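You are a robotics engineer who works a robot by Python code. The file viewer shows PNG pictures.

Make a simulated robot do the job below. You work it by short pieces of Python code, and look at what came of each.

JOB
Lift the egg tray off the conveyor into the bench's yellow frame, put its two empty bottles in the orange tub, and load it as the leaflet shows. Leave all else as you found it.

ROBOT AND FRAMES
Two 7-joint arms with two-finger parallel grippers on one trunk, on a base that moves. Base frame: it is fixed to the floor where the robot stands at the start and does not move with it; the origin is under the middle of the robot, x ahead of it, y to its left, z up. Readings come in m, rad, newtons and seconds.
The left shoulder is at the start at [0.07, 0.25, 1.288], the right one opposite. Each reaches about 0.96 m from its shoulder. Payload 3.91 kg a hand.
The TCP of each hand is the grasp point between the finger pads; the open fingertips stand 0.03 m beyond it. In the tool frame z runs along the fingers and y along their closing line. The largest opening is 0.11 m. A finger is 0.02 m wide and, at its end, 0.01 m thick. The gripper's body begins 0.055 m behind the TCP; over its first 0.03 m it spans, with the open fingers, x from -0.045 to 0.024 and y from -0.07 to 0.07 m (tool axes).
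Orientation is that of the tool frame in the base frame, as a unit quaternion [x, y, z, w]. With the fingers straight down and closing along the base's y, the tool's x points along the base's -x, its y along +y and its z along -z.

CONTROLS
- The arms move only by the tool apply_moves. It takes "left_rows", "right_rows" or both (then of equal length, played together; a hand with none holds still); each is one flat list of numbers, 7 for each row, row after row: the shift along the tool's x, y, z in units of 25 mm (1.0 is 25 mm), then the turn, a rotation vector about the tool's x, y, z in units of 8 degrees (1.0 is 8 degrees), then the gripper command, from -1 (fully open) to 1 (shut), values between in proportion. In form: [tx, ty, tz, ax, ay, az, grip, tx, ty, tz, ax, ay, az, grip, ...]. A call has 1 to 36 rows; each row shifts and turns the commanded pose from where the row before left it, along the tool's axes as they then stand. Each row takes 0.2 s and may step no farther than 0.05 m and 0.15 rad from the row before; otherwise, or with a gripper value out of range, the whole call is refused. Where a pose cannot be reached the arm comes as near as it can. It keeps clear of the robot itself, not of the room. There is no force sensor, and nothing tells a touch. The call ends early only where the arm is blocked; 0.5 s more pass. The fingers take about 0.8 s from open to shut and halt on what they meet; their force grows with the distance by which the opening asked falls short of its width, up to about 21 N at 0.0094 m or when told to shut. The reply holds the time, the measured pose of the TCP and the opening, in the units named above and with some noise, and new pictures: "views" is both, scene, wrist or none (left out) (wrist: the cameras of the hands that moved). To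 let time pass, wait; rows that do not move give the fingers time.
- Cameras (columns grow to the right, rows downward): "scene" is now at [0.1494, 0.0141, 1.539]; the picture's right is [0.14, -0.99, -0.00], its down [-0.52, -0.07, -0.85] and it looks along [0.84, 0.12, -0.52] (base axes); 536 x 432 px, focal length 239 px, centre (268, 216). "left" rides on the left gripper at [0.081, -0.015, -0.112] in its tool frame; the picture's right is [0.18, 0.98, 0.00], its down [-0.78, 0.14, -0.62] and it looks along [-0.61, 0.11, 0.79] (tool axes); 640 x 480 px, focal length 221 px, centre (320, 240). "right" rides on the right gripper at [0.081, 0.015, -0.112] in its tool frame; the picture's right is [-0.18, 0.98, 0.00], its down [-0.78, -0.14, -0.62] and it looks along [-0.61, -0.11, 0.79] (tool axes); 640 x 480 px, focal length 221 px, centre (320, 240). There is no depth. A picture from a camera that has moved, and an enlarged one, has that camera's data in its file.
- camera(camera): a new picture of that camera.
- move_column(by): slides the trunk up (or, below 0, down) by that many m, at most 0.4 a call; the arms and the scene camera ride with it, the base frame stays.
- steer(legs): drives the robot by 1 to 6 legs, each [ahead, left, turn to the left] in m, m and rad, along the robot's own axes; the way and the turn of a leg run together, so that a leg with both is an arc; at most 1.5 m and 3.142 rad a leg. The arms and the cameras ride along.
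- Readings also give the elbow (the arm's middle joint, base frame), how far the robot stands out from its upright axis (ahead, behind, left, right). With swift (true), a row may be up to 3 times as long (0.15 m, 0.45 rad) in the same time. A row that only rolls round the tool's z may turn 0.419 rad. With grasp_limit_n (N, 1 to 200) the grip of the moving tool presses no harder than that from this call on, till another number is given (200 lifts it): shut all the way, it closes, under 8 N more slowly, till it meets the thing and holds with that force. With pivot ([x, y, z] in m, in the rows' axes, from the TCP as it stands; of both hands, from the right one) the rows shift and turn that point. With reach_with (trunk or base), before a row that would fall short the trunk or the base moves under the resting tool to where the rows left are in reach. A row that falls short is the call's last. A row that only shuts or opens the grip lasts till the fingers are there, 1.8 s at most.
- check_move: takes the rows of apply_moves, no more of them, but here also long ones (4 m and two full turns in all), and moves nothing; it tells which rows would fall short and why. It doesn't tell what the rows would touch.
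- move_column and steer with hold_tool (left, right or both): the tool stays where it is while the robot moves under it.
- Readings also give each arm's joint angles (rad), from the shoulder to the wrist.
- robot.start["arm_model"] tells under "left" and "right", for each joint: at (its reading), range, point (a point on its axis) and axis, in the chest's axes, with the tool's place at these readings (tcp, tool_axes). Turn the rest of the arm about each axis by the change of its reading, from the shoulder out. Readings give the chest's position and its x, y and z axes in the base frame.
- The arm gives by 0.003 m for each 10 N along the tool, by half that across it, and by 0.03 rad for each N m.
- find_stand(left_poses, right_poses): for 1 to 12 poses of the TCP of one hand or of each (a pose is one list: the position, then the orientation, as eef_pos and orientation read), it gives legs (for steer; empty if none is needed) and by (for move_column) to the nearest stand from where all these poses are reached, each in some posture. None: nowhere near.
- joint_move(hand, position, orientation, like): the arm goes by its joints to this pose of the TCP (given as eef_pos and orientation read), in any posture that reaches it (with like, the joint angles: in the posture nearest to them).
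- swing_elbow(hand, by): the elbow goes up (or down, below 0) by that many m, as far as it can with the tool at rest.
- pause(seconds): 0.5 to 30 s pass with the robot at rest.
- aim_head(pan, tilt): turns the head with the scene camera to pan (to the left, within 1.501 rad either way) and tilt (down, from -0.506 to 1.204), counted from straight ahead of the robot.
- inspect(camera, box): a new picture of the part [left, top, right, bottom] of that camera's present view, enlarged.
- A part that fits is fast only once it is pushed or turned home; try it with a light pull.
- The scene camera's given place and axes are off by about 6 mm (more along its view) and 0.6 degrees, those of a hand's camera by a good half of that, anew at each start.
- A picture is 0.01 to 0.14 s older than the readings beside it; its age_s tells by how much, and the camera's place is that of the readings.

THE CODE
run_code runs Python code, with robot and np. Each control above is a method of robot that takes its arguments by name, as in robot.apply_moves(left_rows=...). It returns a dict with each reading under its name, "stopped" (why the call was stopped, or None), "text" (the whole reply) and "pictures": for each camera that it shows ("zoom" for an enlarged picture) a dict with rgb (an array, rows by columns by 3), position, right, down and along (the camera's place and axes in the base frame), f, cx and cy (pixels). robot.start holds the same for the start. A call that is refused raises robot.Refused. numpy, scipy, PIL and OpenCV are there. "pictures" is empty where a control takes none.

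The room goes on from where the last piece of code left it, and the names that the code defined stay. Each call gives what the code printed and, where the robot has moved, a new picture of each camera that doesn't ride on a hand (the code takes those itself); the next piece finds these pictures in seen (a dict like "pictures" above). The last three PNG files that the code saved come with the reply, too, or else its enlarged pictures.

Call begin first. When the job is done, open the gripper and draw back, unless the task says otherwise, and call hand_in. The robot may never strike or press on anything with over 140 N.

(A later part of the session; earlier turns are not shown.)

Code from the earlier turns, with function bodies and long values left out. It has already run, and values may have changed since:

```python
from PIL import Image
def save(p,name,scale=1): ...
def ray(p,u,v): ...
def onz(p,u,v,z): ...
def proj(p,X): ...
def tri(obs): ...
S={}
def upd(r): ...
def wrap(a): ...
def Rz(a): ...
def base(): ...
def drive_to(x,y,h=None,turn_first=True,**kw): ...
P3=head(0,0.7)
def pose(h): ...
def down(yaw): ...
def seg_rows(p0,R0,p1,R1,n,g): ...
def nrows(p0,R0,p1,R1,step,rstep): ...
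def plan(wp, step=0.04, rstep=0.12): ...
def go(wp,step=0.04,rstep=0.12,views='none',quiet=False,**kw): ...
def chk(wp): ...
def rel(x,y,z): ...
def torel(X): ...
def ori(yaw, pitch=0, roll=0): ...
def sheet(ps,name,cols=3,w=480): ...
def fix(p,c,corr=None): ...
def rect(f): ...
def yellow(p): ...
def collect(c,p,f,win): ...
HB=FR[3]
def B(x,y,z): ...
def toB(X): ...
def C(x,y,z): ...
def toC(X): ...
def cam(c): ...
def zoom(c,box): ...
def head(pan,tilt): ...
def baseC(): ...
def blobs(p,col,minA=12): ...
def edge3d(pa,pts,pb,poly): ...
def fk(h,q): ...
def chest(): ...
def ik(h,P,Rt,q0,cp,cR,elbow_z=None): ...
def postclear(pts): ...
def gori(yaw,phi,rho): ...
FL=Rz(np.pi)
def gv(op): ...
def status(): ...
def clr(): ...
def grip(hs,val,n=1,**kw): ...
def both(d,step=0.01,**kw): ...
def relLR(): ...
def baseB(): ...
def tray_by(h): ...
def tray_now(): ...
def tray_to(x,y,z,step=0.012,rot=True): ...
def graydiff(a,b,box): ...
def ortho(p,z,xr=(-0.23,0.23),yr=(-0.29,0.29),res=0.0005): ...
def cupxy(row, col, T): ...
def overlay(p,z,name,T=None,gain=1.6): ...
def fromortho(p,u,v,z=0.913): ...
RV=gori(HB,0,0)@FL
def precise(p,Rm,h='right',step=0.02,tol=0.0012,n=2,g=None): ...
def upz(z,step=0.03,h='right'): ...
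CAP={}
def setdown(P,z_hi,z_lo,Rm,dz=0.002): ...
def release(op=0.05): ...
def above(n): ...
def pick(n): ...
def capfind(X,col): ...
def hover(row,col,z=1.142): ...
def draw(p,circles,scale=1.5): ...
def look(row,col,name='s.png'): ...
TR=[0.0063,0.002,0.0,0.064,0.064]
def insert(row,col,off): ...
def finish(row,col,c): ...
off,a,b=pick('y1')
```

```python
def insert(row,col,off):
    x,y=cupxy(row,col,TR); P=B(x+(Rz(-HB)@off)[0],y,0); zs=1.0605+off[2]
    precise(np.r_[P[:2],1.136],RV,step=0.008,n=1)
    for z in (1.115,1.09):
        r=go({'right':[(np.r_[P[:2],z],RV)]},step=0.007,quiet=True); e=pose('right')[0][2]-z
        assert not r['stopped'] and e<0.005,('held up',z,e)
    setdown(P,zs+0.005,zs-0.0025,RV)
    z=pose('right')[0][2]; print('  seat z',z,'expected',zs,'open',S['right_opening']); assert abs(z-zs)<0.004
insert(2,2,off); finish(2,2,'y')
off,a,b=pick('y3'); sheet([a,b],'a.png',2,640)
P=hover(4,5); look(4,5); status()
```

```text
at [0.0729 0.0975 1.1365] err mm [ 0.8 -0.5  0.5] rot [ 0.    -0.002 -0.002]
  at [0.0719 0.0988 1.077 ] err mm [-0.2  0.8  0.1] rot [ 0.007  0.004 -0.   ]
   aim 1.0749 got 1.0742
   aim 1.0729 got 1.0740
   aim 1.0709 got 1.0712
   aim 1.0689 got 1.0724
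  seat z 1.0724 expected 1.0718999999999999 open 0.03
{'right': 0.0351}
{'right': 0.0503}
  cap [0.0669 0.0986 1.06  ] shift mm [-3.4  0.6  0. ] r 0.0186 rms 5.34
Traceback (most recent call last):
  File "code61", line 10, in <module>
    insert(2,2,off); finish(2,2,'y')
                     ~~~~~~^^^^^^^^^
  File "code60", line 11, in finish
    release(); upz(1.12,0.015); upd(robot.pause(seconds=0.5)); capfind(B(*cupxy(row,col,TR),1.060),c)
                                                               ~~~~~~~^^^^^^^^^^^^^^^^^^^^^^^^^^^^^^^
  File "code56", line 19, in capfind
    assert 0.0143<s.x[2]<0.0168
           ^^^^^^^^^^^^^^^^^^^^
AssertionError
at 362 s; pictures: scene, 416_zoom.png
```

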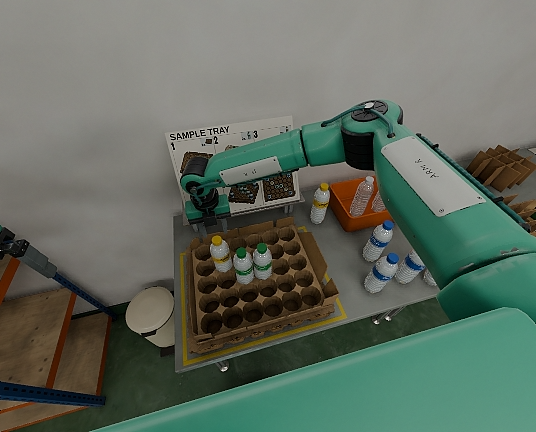

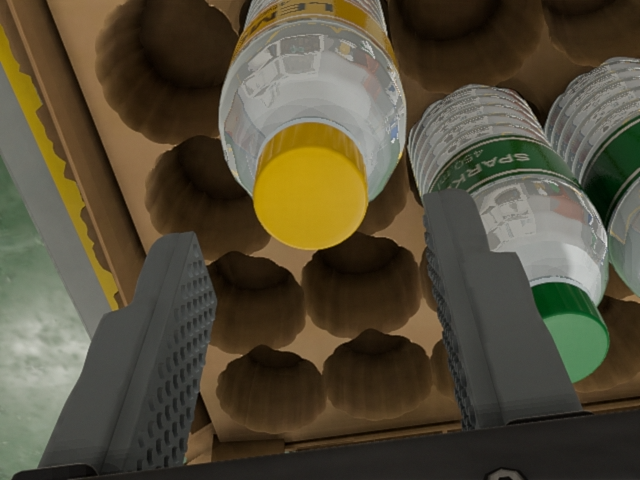

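```python
def finish(row,col,c):
    release(); upz(1.12,0.015); upd(robot.pause(seconds=0.5))
    if c!='y':
        try: capfind(B(*cupxy(row,col,TR),1.060),c)
        except AssertionError as e: print('fit failed',e)
off,a,b=pick('y3'); sheet([a,b],'a.png',2,640)
P=hover(4,5); look(4,5); status()
```

```text
right at [-1.5877  0.6991  1.0988] err [ 0.0003 -0.0026 -0.0052] rot [-0.003  -0.0048  0.0015] open 0.0523
  cap [-0.1549 -0.6215  1.054 ] shift mm [-3.3  0.2  0. ] r 0.0150 rms 0.84
  at [-0.1546 -0.6217  1.0657] err mm [ 0.3 -0.2  0.2] rot [-0.003  0.003 -0.   ]
{'right': 0.034}
{'right': 0.0297}
  off [0.0003 0.0001 0.012 ] open 0.0295
  at [-0.0587 -0.0944  1.295 ] err mm [-1.  -0.4  0. ] rot [ 0.    -0.002 -0.   ]
  at [-0.0572 -0.094   1.1421] err mm [0.5 0.  0.1] rot [ 0.001 -0.004 -0.   ]
L q [1.911, 1.36, -1.733, 2.25, 1.737, -1.655, -2.251] elbow [-0.9125  0.0181  1.4721] | R q [1.531, 0.75, -1.84, 2.11, -1.751, 1.333, 1.374] elbow [-1.1029  1.1609  1.4237] chest z 1.4417
at 384 s; pictures: scene, a.png, s.png
```

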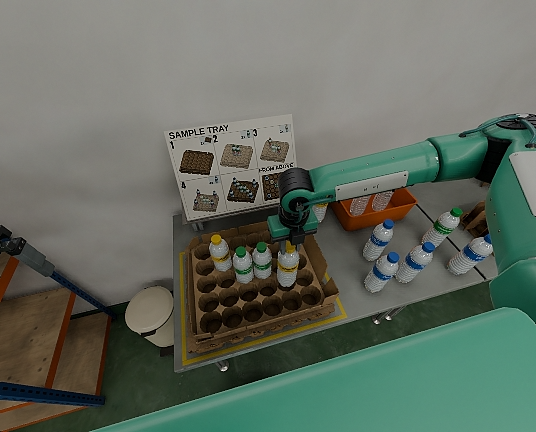

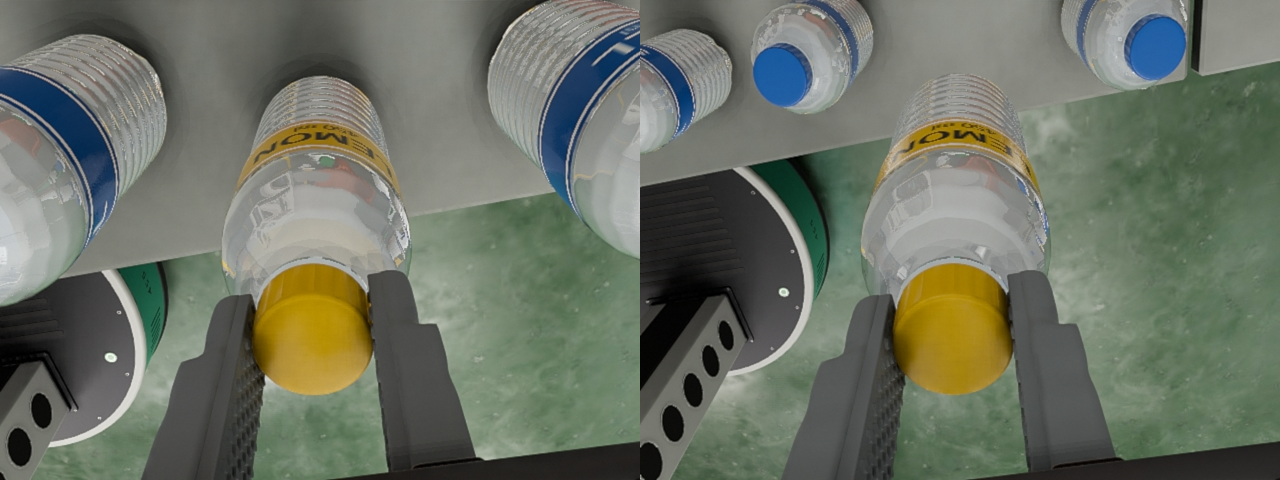

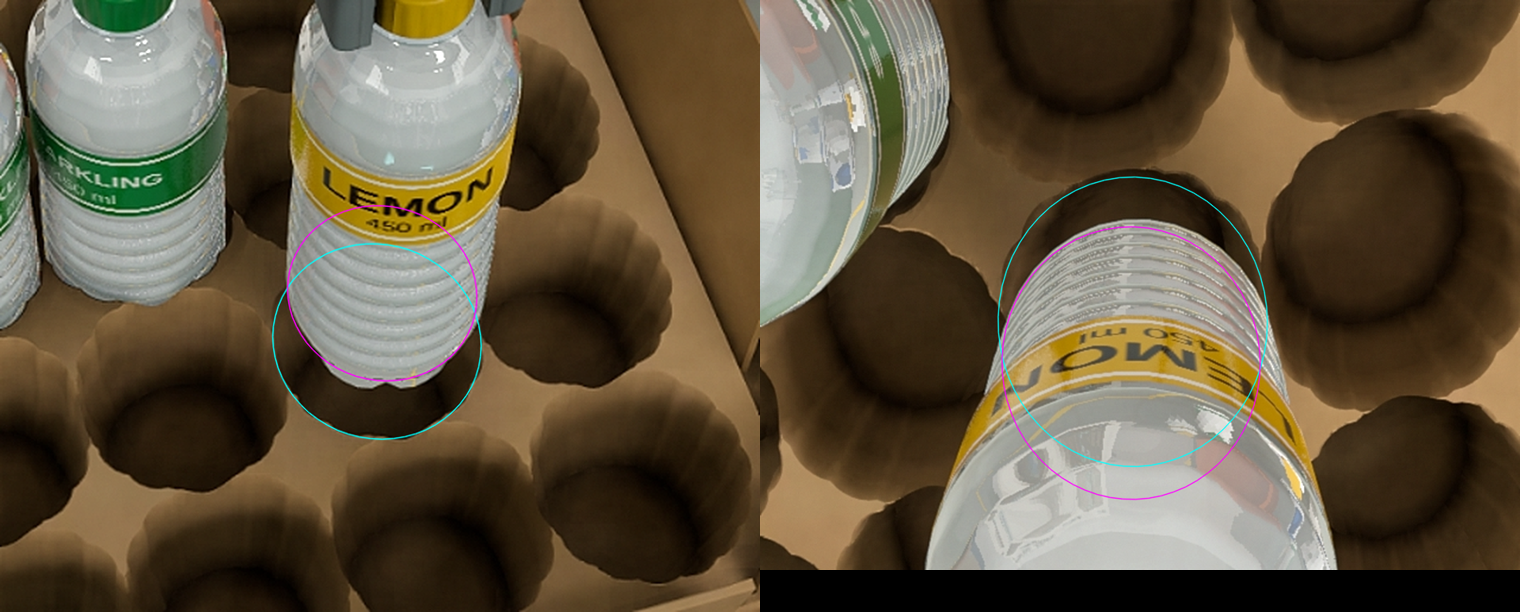

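```python
sc=cam('scene'); p3c=fix(P3,'scene')
for a_,b_ in [((165,131),(403/2,292/2)),((185,222),(411/2,429/2))]: print('leaflet',toB(tri([(sc,*a_),(p3c,*b_)])[0]))
insert(4,5,off); finish(4,5,'y')
off,a,b=pick('b2'); sheet([a,b],'a.png',2,640)
P=hover(1,1,1.18); look(1,1); status()
```

```text
leaflet [0.3238 0.1798 1.2927]
leaflet [0.2272 0.2013 0.9934]
  at [-0.057  -0.0948  1.1352] err mm [ 0.4 -0.8 -0.8] rot [ 0.002  0.    -0.   ]
  at [-0.0567 -0.0946  1.0783] err mm [ 0.6 -0.6  0.8] rot [-0.006  0.001 -0.002]
   aim 1.0755 got 1.0758
   aim 1.0735 got 1.0741
   aim 1.0715 got 1.0711
   aim 1.0695 got 1.0717
  seat z 1.0717 expected 1.0725 open 0.0295
{'right': 0.0346}
{'right': 0.0497}
  cap [-0.0109 -0.4563  1.054 ] shift mm [-3.9  1.   0. ] r 0.0149 rms 0.82
  at [-0.0105 -0.4572  1.0656] err mm [ 0.4 -0.9  0.1] rot [0.    0.    0.004]
{'right': 0.0338}
{'right': 0.0296}
  off [ 0.     -0.0005  0.0116] open 0.0296
  at [0.1336 0.1603 1.2954] err mm [-0.7 -1.7  0.4] rot [-0.     0.002  0.001]
  at [0.1338 0.1632 1.1816] err mm [-0.5  1.2  1.6] rot [ 0.    -0.002  0.004]
L q [1.937, 1.36, -1.773, 2.255, 1.73, -1.639, -2.248] elbow [-0.9101  0.0177  1.4781] | R q [1.503, -0.016, -1.669, 1.101, -1.59, 1.45, 1.107] elbow [-1.1971  0.8779  1.4162] chest z 1.4464
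at 414 s; pictures: scene, a.png, s.png
```

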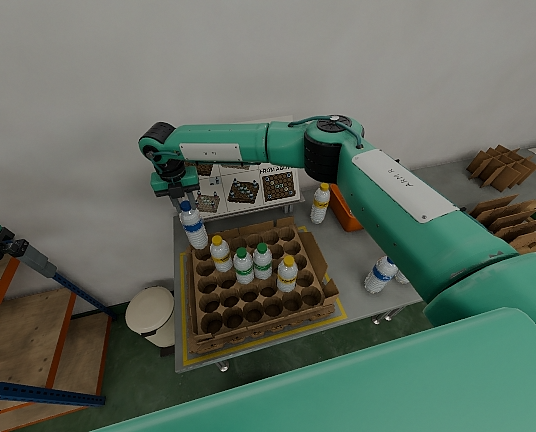

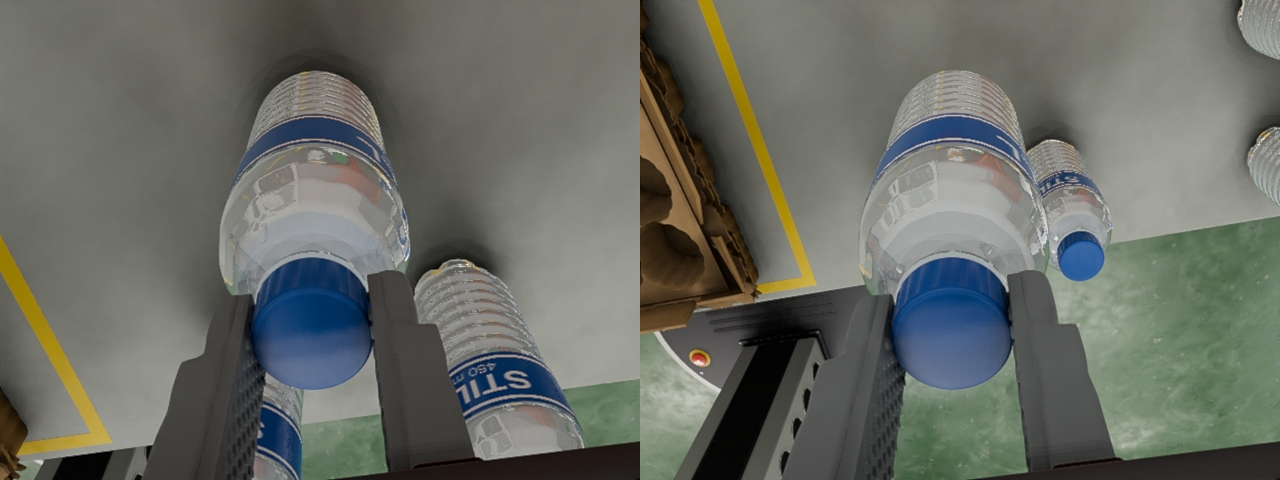

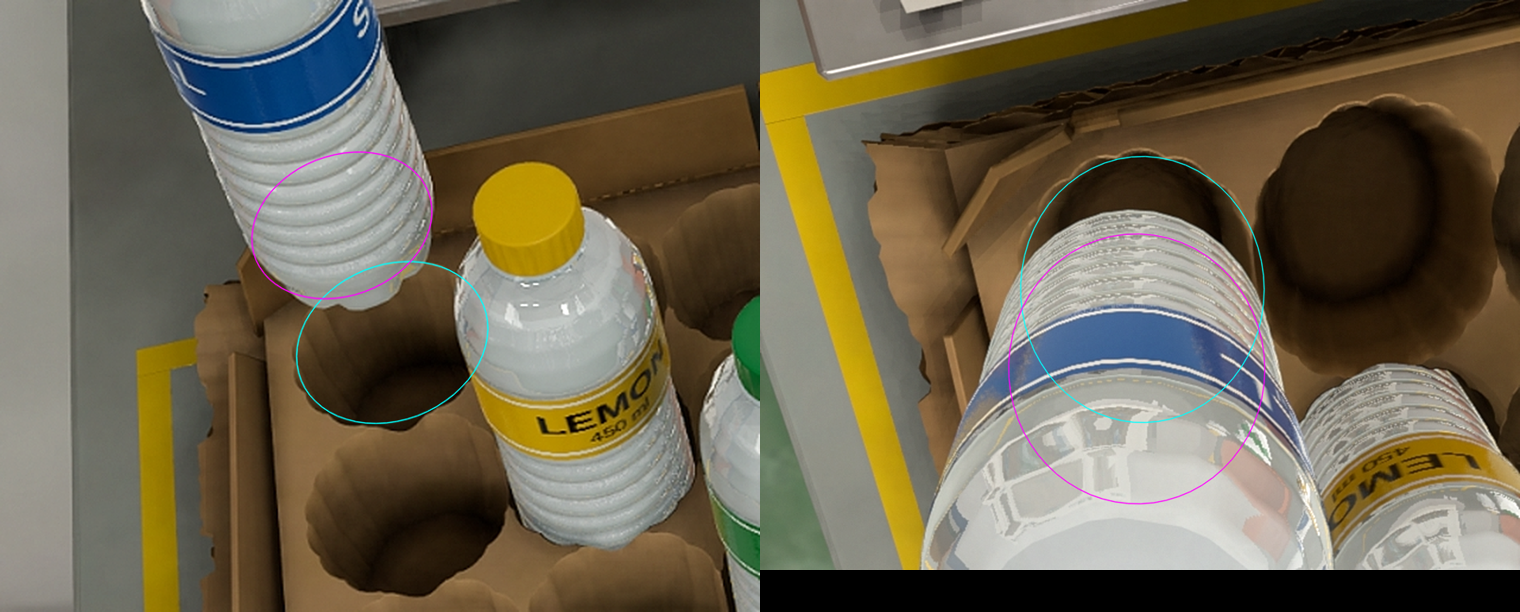

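```python
insert(1,1,off); finish(1,1,'b')
off,a,b=pick('b4'); sheet([a,b],'a.png',2,640)
P=hover(1,6,1.18); look(1,6); status()
```

```text
at [0.1341 0.1621 1.1341] err mm [-0.3  0.1 -1.9] rot [-0.005  0.005 -0.004]
  at [0.1348 0.1618 1.0773] err mm [ 0.5 -0.2  0.2] rot [0.002 0.007 0.006]
   aim 1.0751 got 1.0747
   aim 1.0731 got 1.0733
   aim 1.0711 got 1.0723
   aim 1.0691 got 1.0722
  seat z 1.0722 expected 1.0721 open 0.0296
{'right': 0.0347}
{'right': 0.0497}
  cap [0.1321 0.163  1.06  ] shift mm [-2.2  1.   0. ] r 0.0150 rms 0.90
right at [-1.6503  0.7935  1.1033] err [-0.0026 -0.0032 -0.0007] rot [-0.0005  0.0019 -0.0004] open 0.0519
  cap [-0.1437 -0.7314  1.054 ] shift mm [-2.4  1.9  0. ] r 0.0148 rms 0.85
  at [-0.1443 -0.7319  1.0641] err mm [-0.7 -0.5 -1.4] rot [-0.002  0.008  0.006]
{'right': 0.0339}
{'right': 0.0299}
right at [-1.6448  0.7955  1.3151] err [ 0.0019 -0.0038  0.0001] rot [ 0.0019  0.0005 -0.    ] open 0.0299
  off [-0.0002 -0.001   0.0104] open 0.0299
  at [ 0.1343 -0.1584  1.2938] err mm [ 0.  -0.4 -1.2] rot [-0.005 -0.005 -0.   ]
  at [ 0.1331 -0.1593  1.1791] err mm [-1.2 -1.3 -0.9] rot [-0.002  0.001 -0.   ]
L q [1.899, 1.363, -1.733, 2.253, 1.724, -1.646, -2.251] elbow [-0.9118  0.0163  1.4767] | R q [1.4, 0.679, -1.506, 1.527, -1.705, 1.515, 0.834] elbow [-1.1143  1.1375  1.3923] chest z 1.4473
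at 453 s; pictures: scene, a.png, s.png
```

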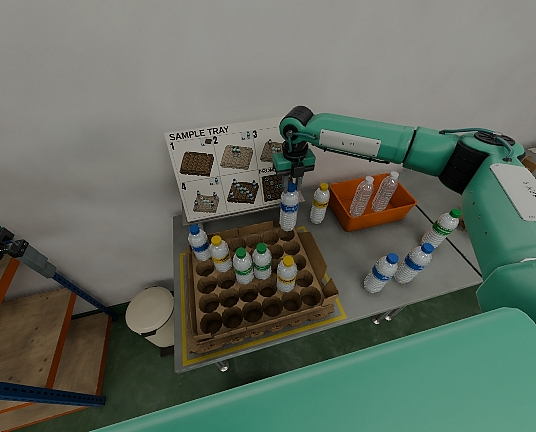

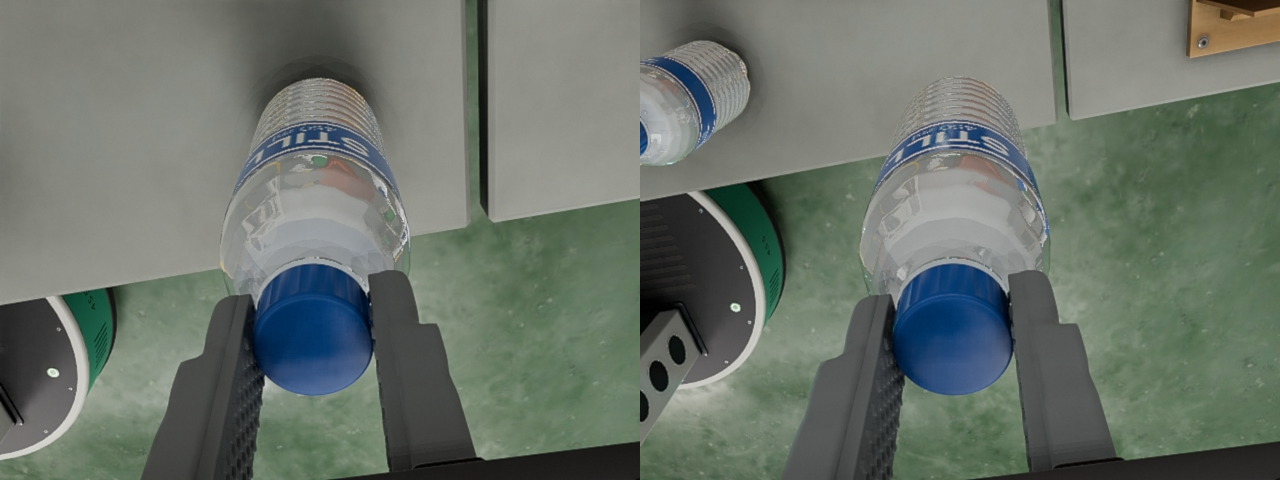

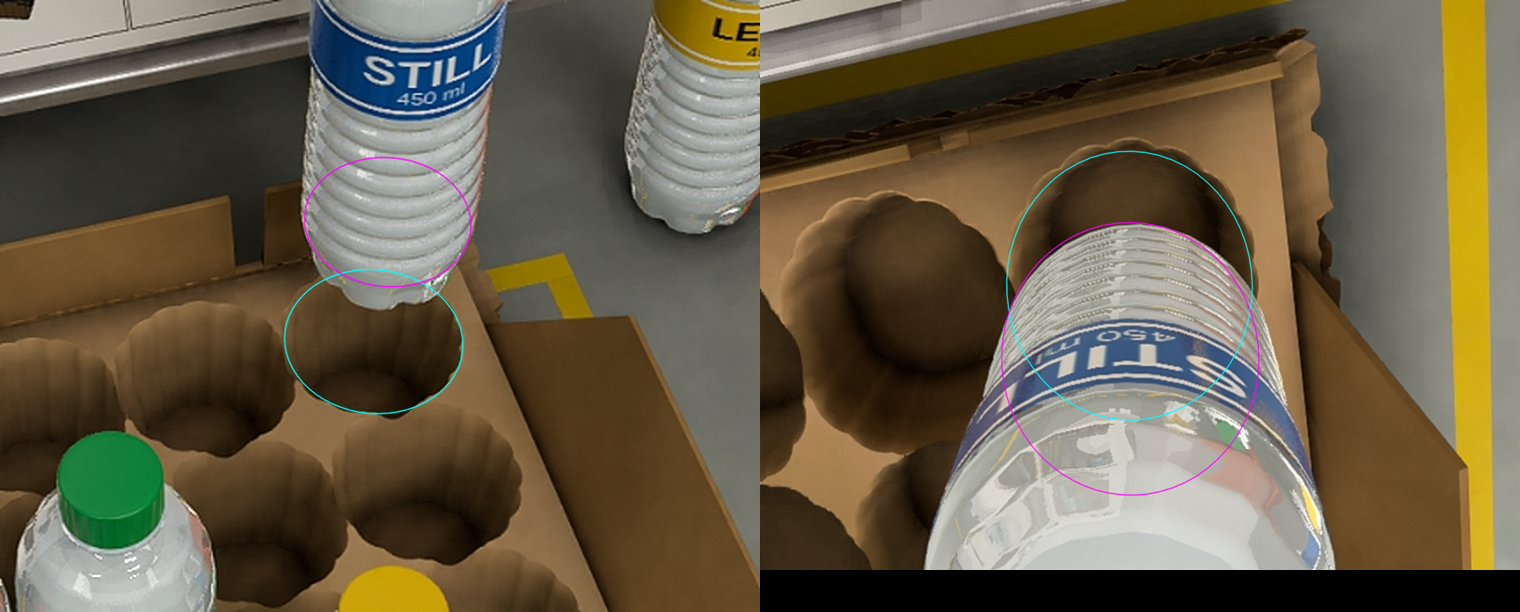

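```python
insert(1,6,off); finish(1,6,'b')
off,a,b=pick('b3'); sheet([a,b],'a.png',2,640)
P=hover(5,1,1.18); look(5,1); status()
```

```text
at [ 0.134  -0.1575  1.1364] err mm [-0.1  0.5  0.4] rot [-0.002  0.001 -0.   ]
  at [ 0.1338 -0.1573  1.0757] err mm [-0.3  0.7 -0.2] rot [ 0.002  0.    -0.002]
   aim 1.0739 got 1.0742
   aim 1.0719 got 1.0713
   aim 1.0699 got 1.0724
  seat z 1.0724 expected 1.0709 open 0.0299
{'right': 0.0352}
{'right': 0.0498}
  cap [ 0.1363 -0.1575  1.06  ] shift mm [2.  0.5 0. ] r 0.0149 rms 0.95
  cap [-0.1207 -0.5223  1.054 ] shift mm [-3.5  1.1  0. ] r 0.0148 rms 0.84
  at [-0.1219 -0.5217  1.0662] err mm [-1.2  0.6  0.7] rot [-0.001 -0.002 -0.002]
{'right': 0.0338}
{'right': 0.0301}
right at [-1.5656  0.5994  1.3144] err [ 0.0042 -0.0019 -0.0006] rot [0.001  0.0044 0.0019] open 0.0301
  off [-0.0009  0.0003  0.0123] open 0.0301
right at [-1.2641 -0.0127  1.3116] err [-0.0033 -0.0017 -0.0034] rot [ 0.0019  0.0005 -0.0024] open 0.0301
  at [-0.1206  0.1612  1.2951] err mm [ 1.1 -0.8  0.1] rot [-0.006 -0.001  0.006]
  at [-0.121   0.1618  1.179 ] err mm [ 0.7 -0.2 -1. ] rot [-0.003 -0.005  0.002]
L q [1.901, 1.36, -1.744, 2.255, 1.719, -1.637, -2.248] elbow [-0.9069  0.0179  1.4824] | R q [1.403, 0.098, -1.635, 1.911, -1.756, 1.545, 1.805] elbow [-1.193   0.927   1.3845] chest z 1.4498
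at 486 s; pictures: scene, a.png, s.png
```

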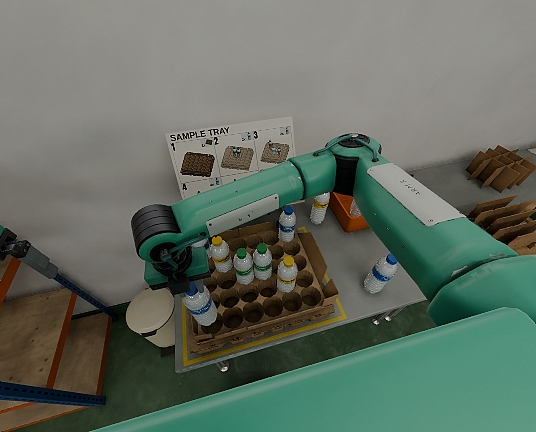

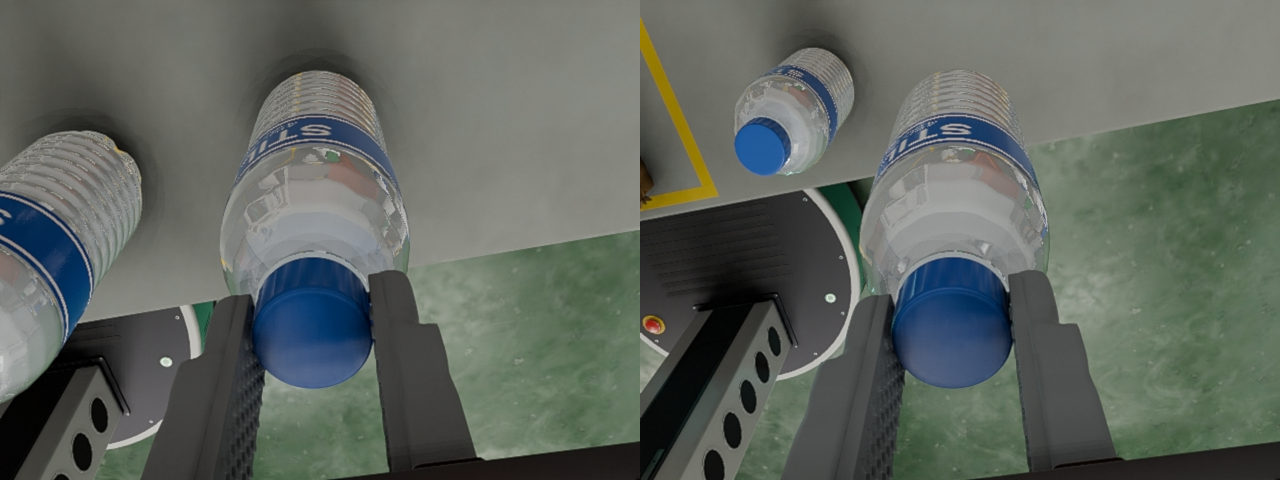

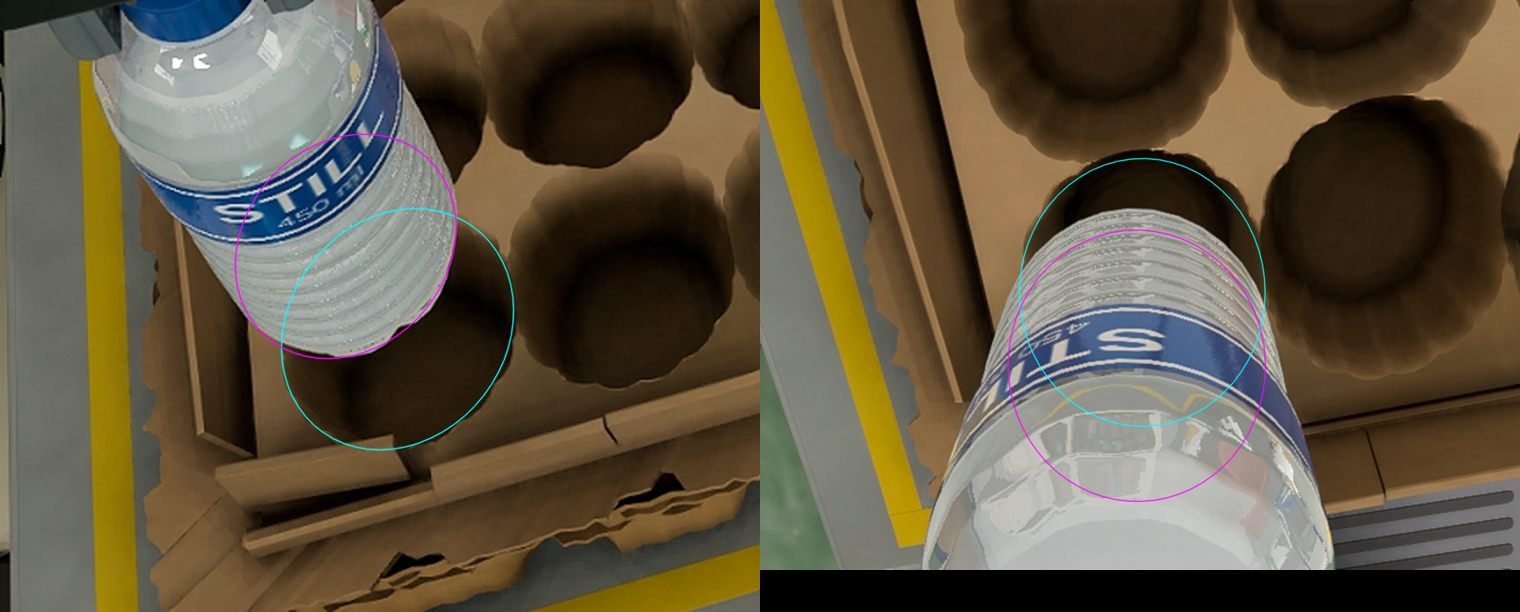

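```python
insert(5,1,off); finish(5,1,'b')
off,a,b=pick('b1'); sheet([a,b],'a.png',2,640)
P=hover(5,6,1.18); look(5,6); status()
```

```text
at [-0.1225  0.1614  1.136 ] err mm [ 0.1 -0.6  0. ] rot [ 0.    -0.002 -0.009]
  at [-0.1232  0.1631  1.0777] err mm [-0.6  1.1 -0.1] rot [-0.003  0.003 -0.006]
   aim 1.0758 got 1.0763
   aim 1.0738 got 1.0720
   aim 1.0718 got 1.0733
   aim 1.0698 got 1.0723
  seat z 1.0723 expected 1.0728 open 0.0301
{'right': 0.0353}
{'right': 0.0501}
  cap [-0.1223  0.1614  1.06  ] shift mm [-0.6 -0.6  0. ] r 0.0150 rms 0.83
  cap [-0.1247 -0.398   1.054 ] shift mm [-4.4  0.8  0. ] r 0.0148 rms 0.89
  at [-0.1242 -0.3974  1.0649] err mm [ 0.5  0.5 -0.6] rot [-0.     0.002 -0.004]
{'right': 0.0341}
{'right': 0.0299}
  off [-0.0004 -0.0003  0.01  ] open 0.0299
  at [-0.1218 -0.1577  1.2954] err mm [-0.1  0.3  0.4] rot [ 0.001  0.004 -0.004]
  at [-0.1238 -0.1566  1.1798] err mm [-2.1  1.4 -0.2] rot [ 0.004 -0.007 -0.   ]
L q [1.894, 1.361, -1.73, 2.25, 1.724, -1.646, -2.253] elbow [-0.911   0.017   1.4766] | R q [1.349, 1.011, -1.578, 2.347, -1.787, 1.517, 1.332] elbow [-1.0193  1.2314  1.3992] chest z 1.4468
at 516 s; pictures: scene, a.png, s.png
```

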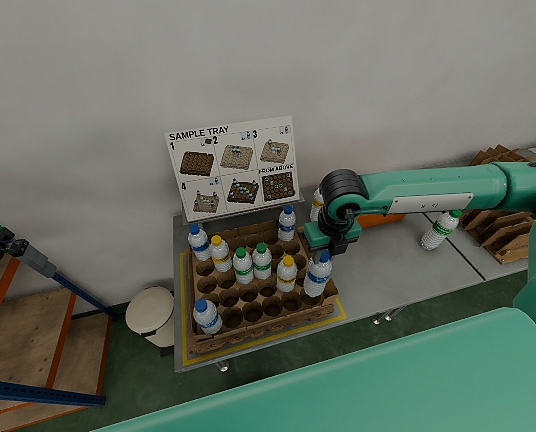

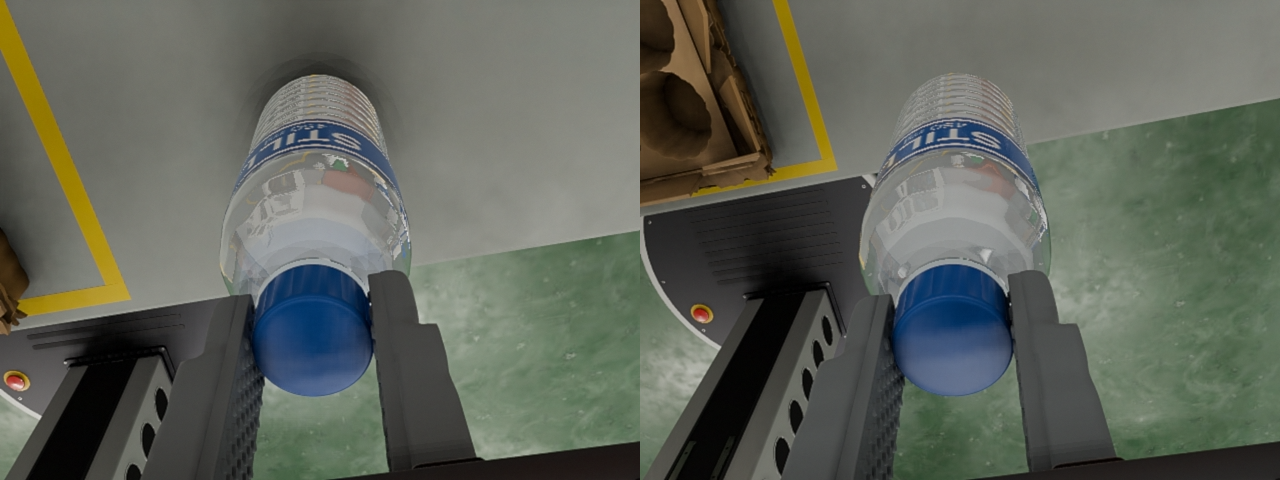

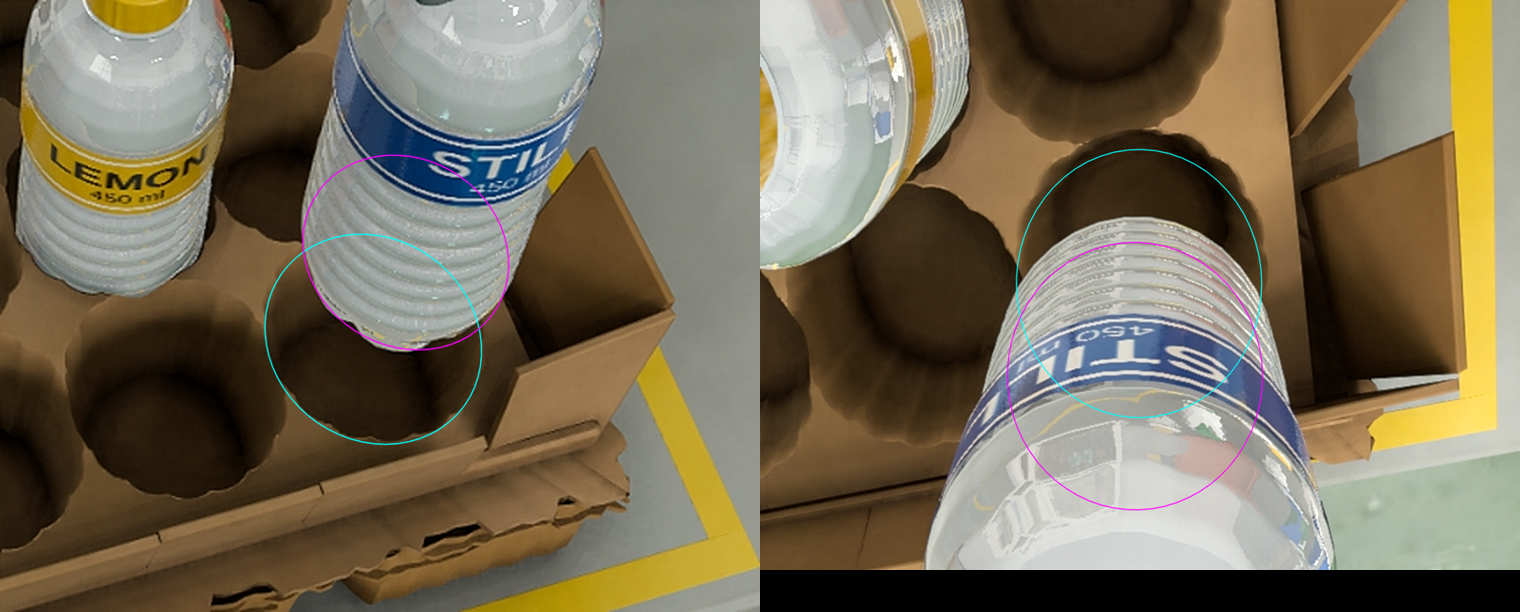

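```python
insert(5,6,off); finish(5,6,'b')
upz(1.25)
r=go({'right':[(B(-0.08,0.0,1.36),gori(HB,0.45,0)@FL,-1)]},step=0.035); status()
upd(robot.pause(seconds=1.0))
WF=zoom('right',[140,0,500,270]); save(WF,'r.png',1.8)
r=go({'right':[(B(-0.15,-0.42,1.33),RV)]},step=0.035); status()
upd(robot.pause(seconds=1.0))
ZF2=zoom('scene',[155,110,365,380]); save(ZF2,'z0.png',2); overlay(ZF2,0.913,'o0.png')
```

```text
at [-0.1218 -0.158   1.135 ] err mm [ 0.3 -0.  -1. ] rot [-0.006  0.007 -0.002]
  at [-0.1231 -0.1594  1.0755] err mm [-1.  -1.4  0. ] rot [-0.002 -0.    -0.002]
   aim 1.0735 got 1.0726
   aim 1.0715 got 1.0712
   aim 1.0695 got 1.0692
   aim 1.0675 got 1.0692
  seat z 1.0692 expected 1.0705 open 0.0299
{'right': 0.035}
{'right': 0.0497}
  cap [-0.12   -0.1594  1.06  ] shift mm [ 1.7 -1.4  0. ] r 0.0149 rms 0.73
right at [-1.3699  0.1125  1.3595] err [ 0.0012 -0.0022 -0.0005] rot [ 0.0009  0.0023 -0.0009] open 0.11
L q [1.894, 1.36, -1.73, 2.251, 1.724, -1.646, -2.25] elbow [-0.9094  0.0129  1.4746] | R q [1.723, 0.508, -1.438, 2.311, -1.78, 1.73, 1.754] elbow [-1.15    1.0834  1.5043] chest z 1.447
right at [-1.4968  0.5243  1.3312] err [0.0016 0.0032 0.0012] rot [ 0.003   0.0048 -0.0004] open 0.11
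L q [1.897, 1.358, -1.728, 2.246, 1.73, -1.649, -2.253] elbow [-0.911   0.0156  1.4746] | R q [1.529, 1.686, -1.295, 2.19, -1.435, 1.754, 0.504] elbow [-0.77    1.3002  1.451 ] chest z 1.444
at 537 s; pictures: scene, r.png, z0.png, o0.png
```

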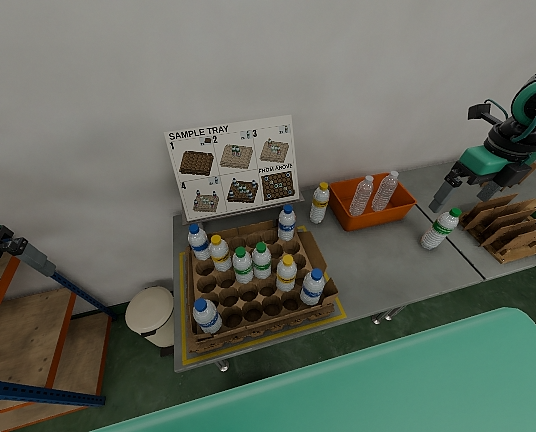

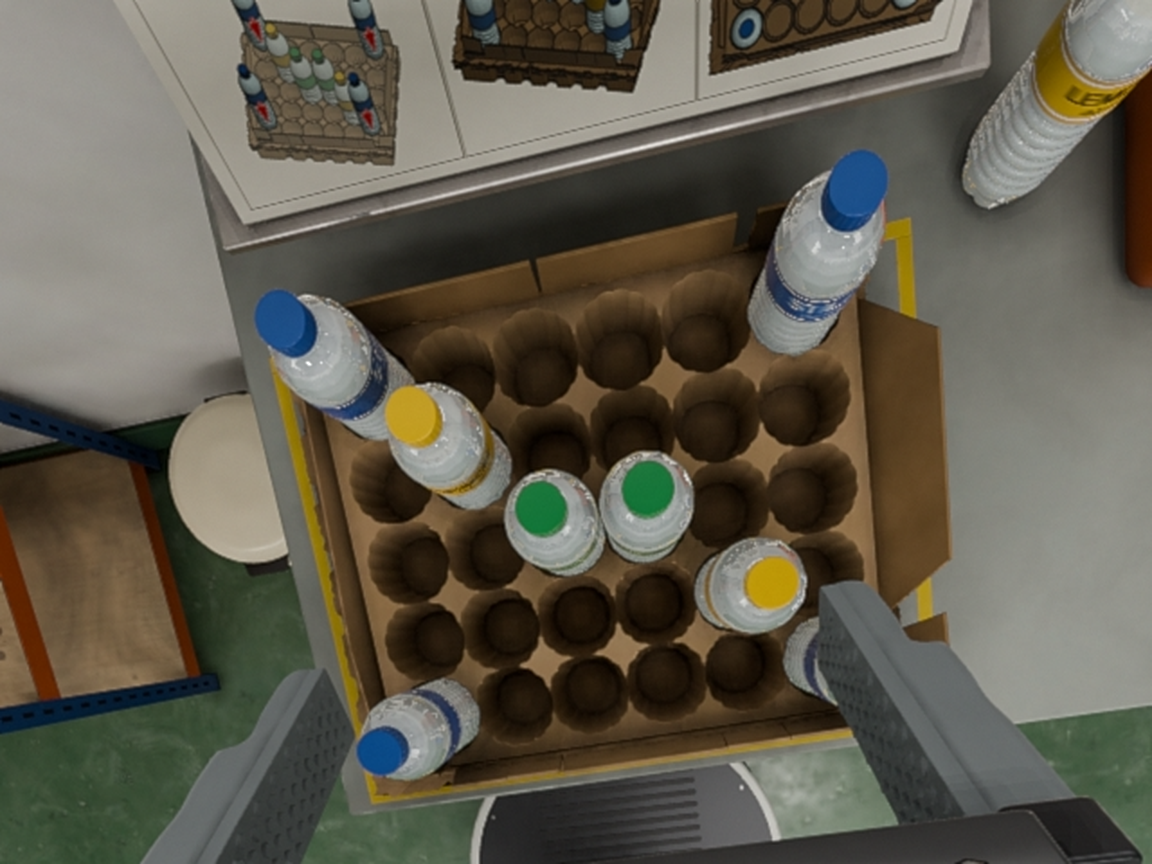

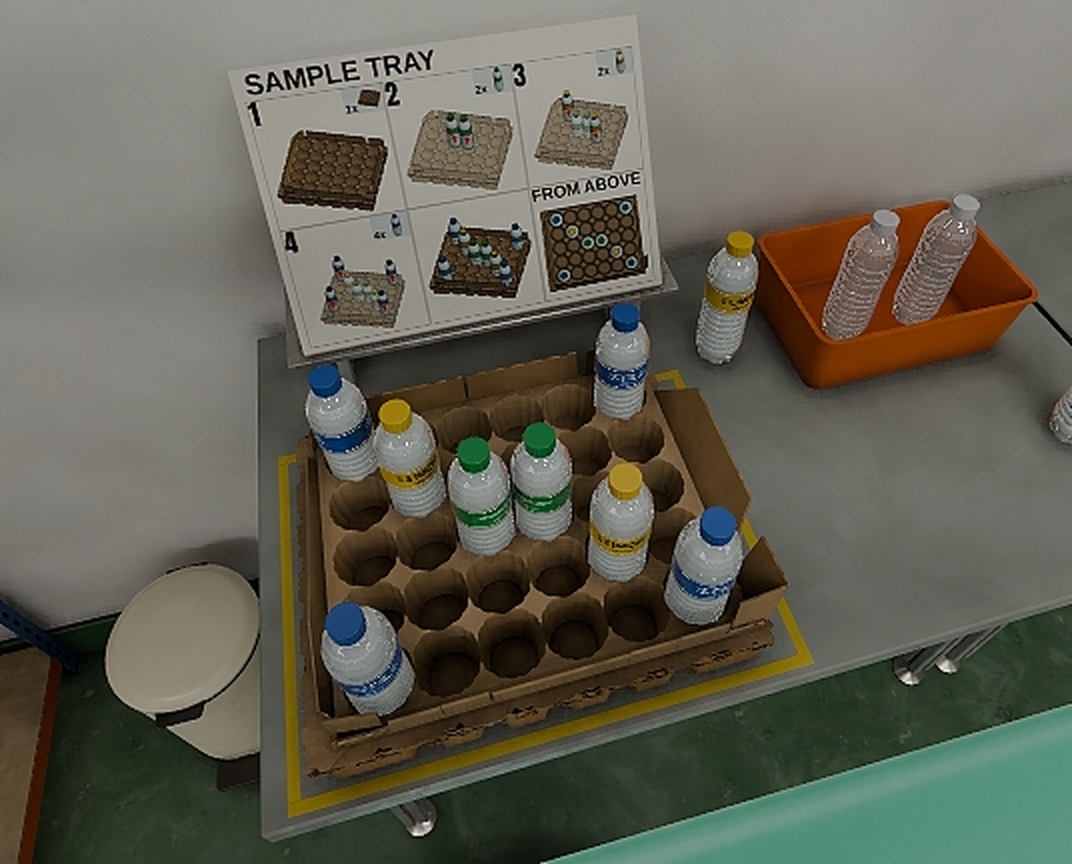

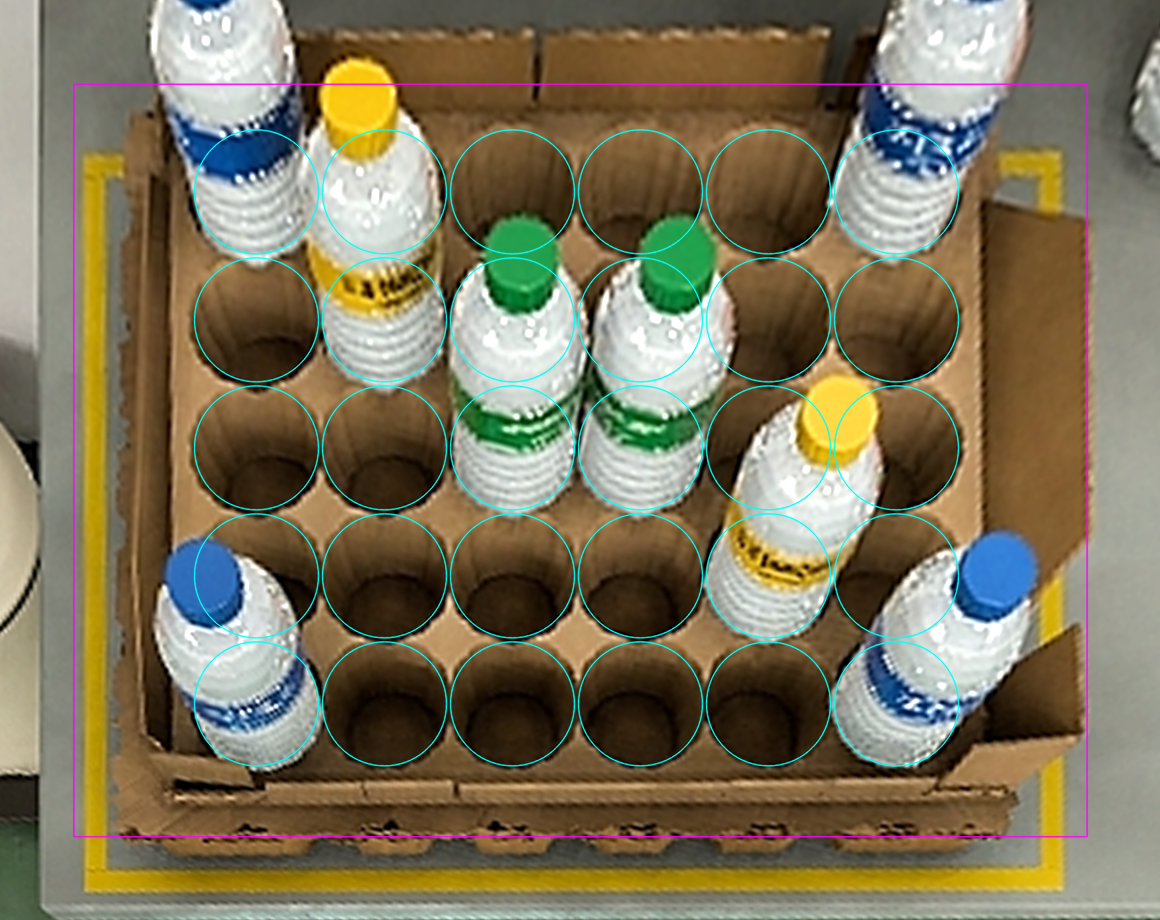

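```python
r=upd(robot.steer(legs=[[-0.25,0,0]])); upd(robot.pause(seconds=2))
Q=head(-0.2,0.65); Z=zoom('scene',[165,130,400,330])
im=draw(Z,[(np.r_[CAP[n][:2],1.054],0.016,(255,0,255)) for n in('y2','g3')]+[(B(*cupxy(r_,c_,TR),1.060),0.016,(0,255,255)) for r_,c_ in[(1,1),(1,6),(5,1),(5,6),(2,2),(4,5),(3,3),(3,4)]],2)
Image.fromarray(im).save('final.png'); print(S['left_opening'],S['right_opening'],toB(pose('left')[0]),toB(pose('right')[0]))
```

```text
0.1099 0.11 [-0.3495  0.4297  1.3176] [-0.4109 -0.4199  1.3305]
at 542 s; pictures: scene, final.png
```

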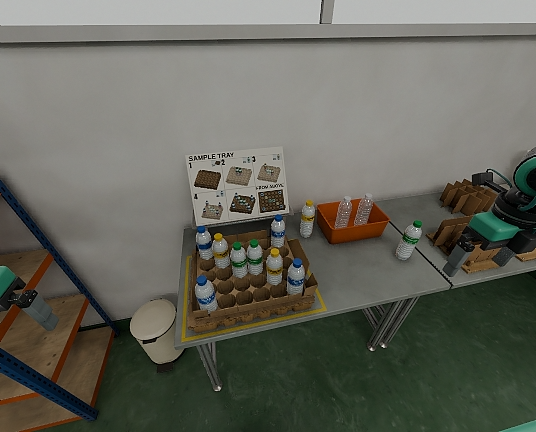

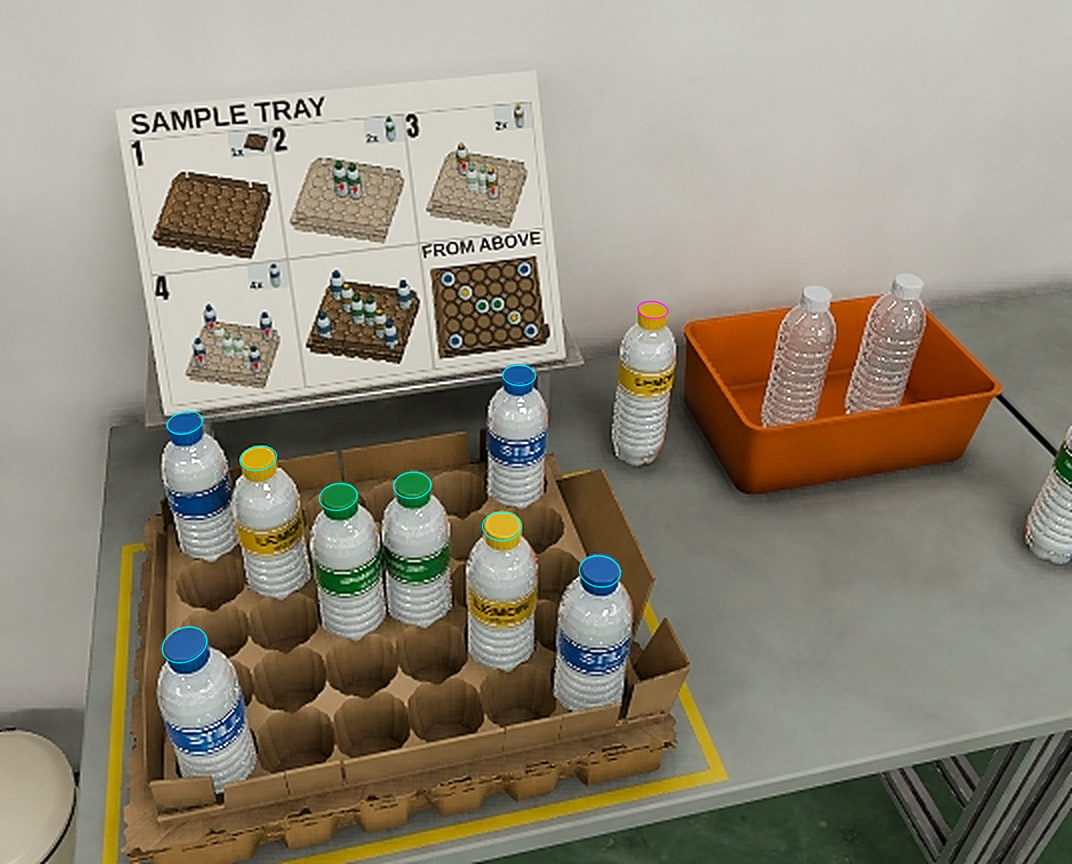

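```python
u,v=proj(Q,CAP['g3']); Z=zoom('scene',[u-50,v-30,u+50,v+50])
Image.fromarray(draw(Z,[(CAP['g3'],0.016,(255,0,255))],1.5)).save('g3.png')
```

```text
at 542 s; pictures: g3.png
```

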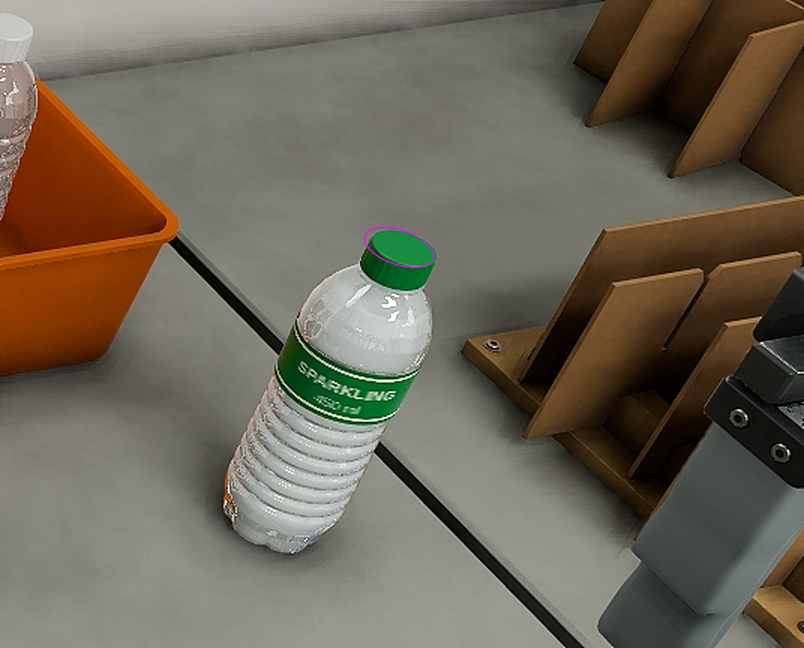

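Request:
hand_in()

```text
Handed in.
```

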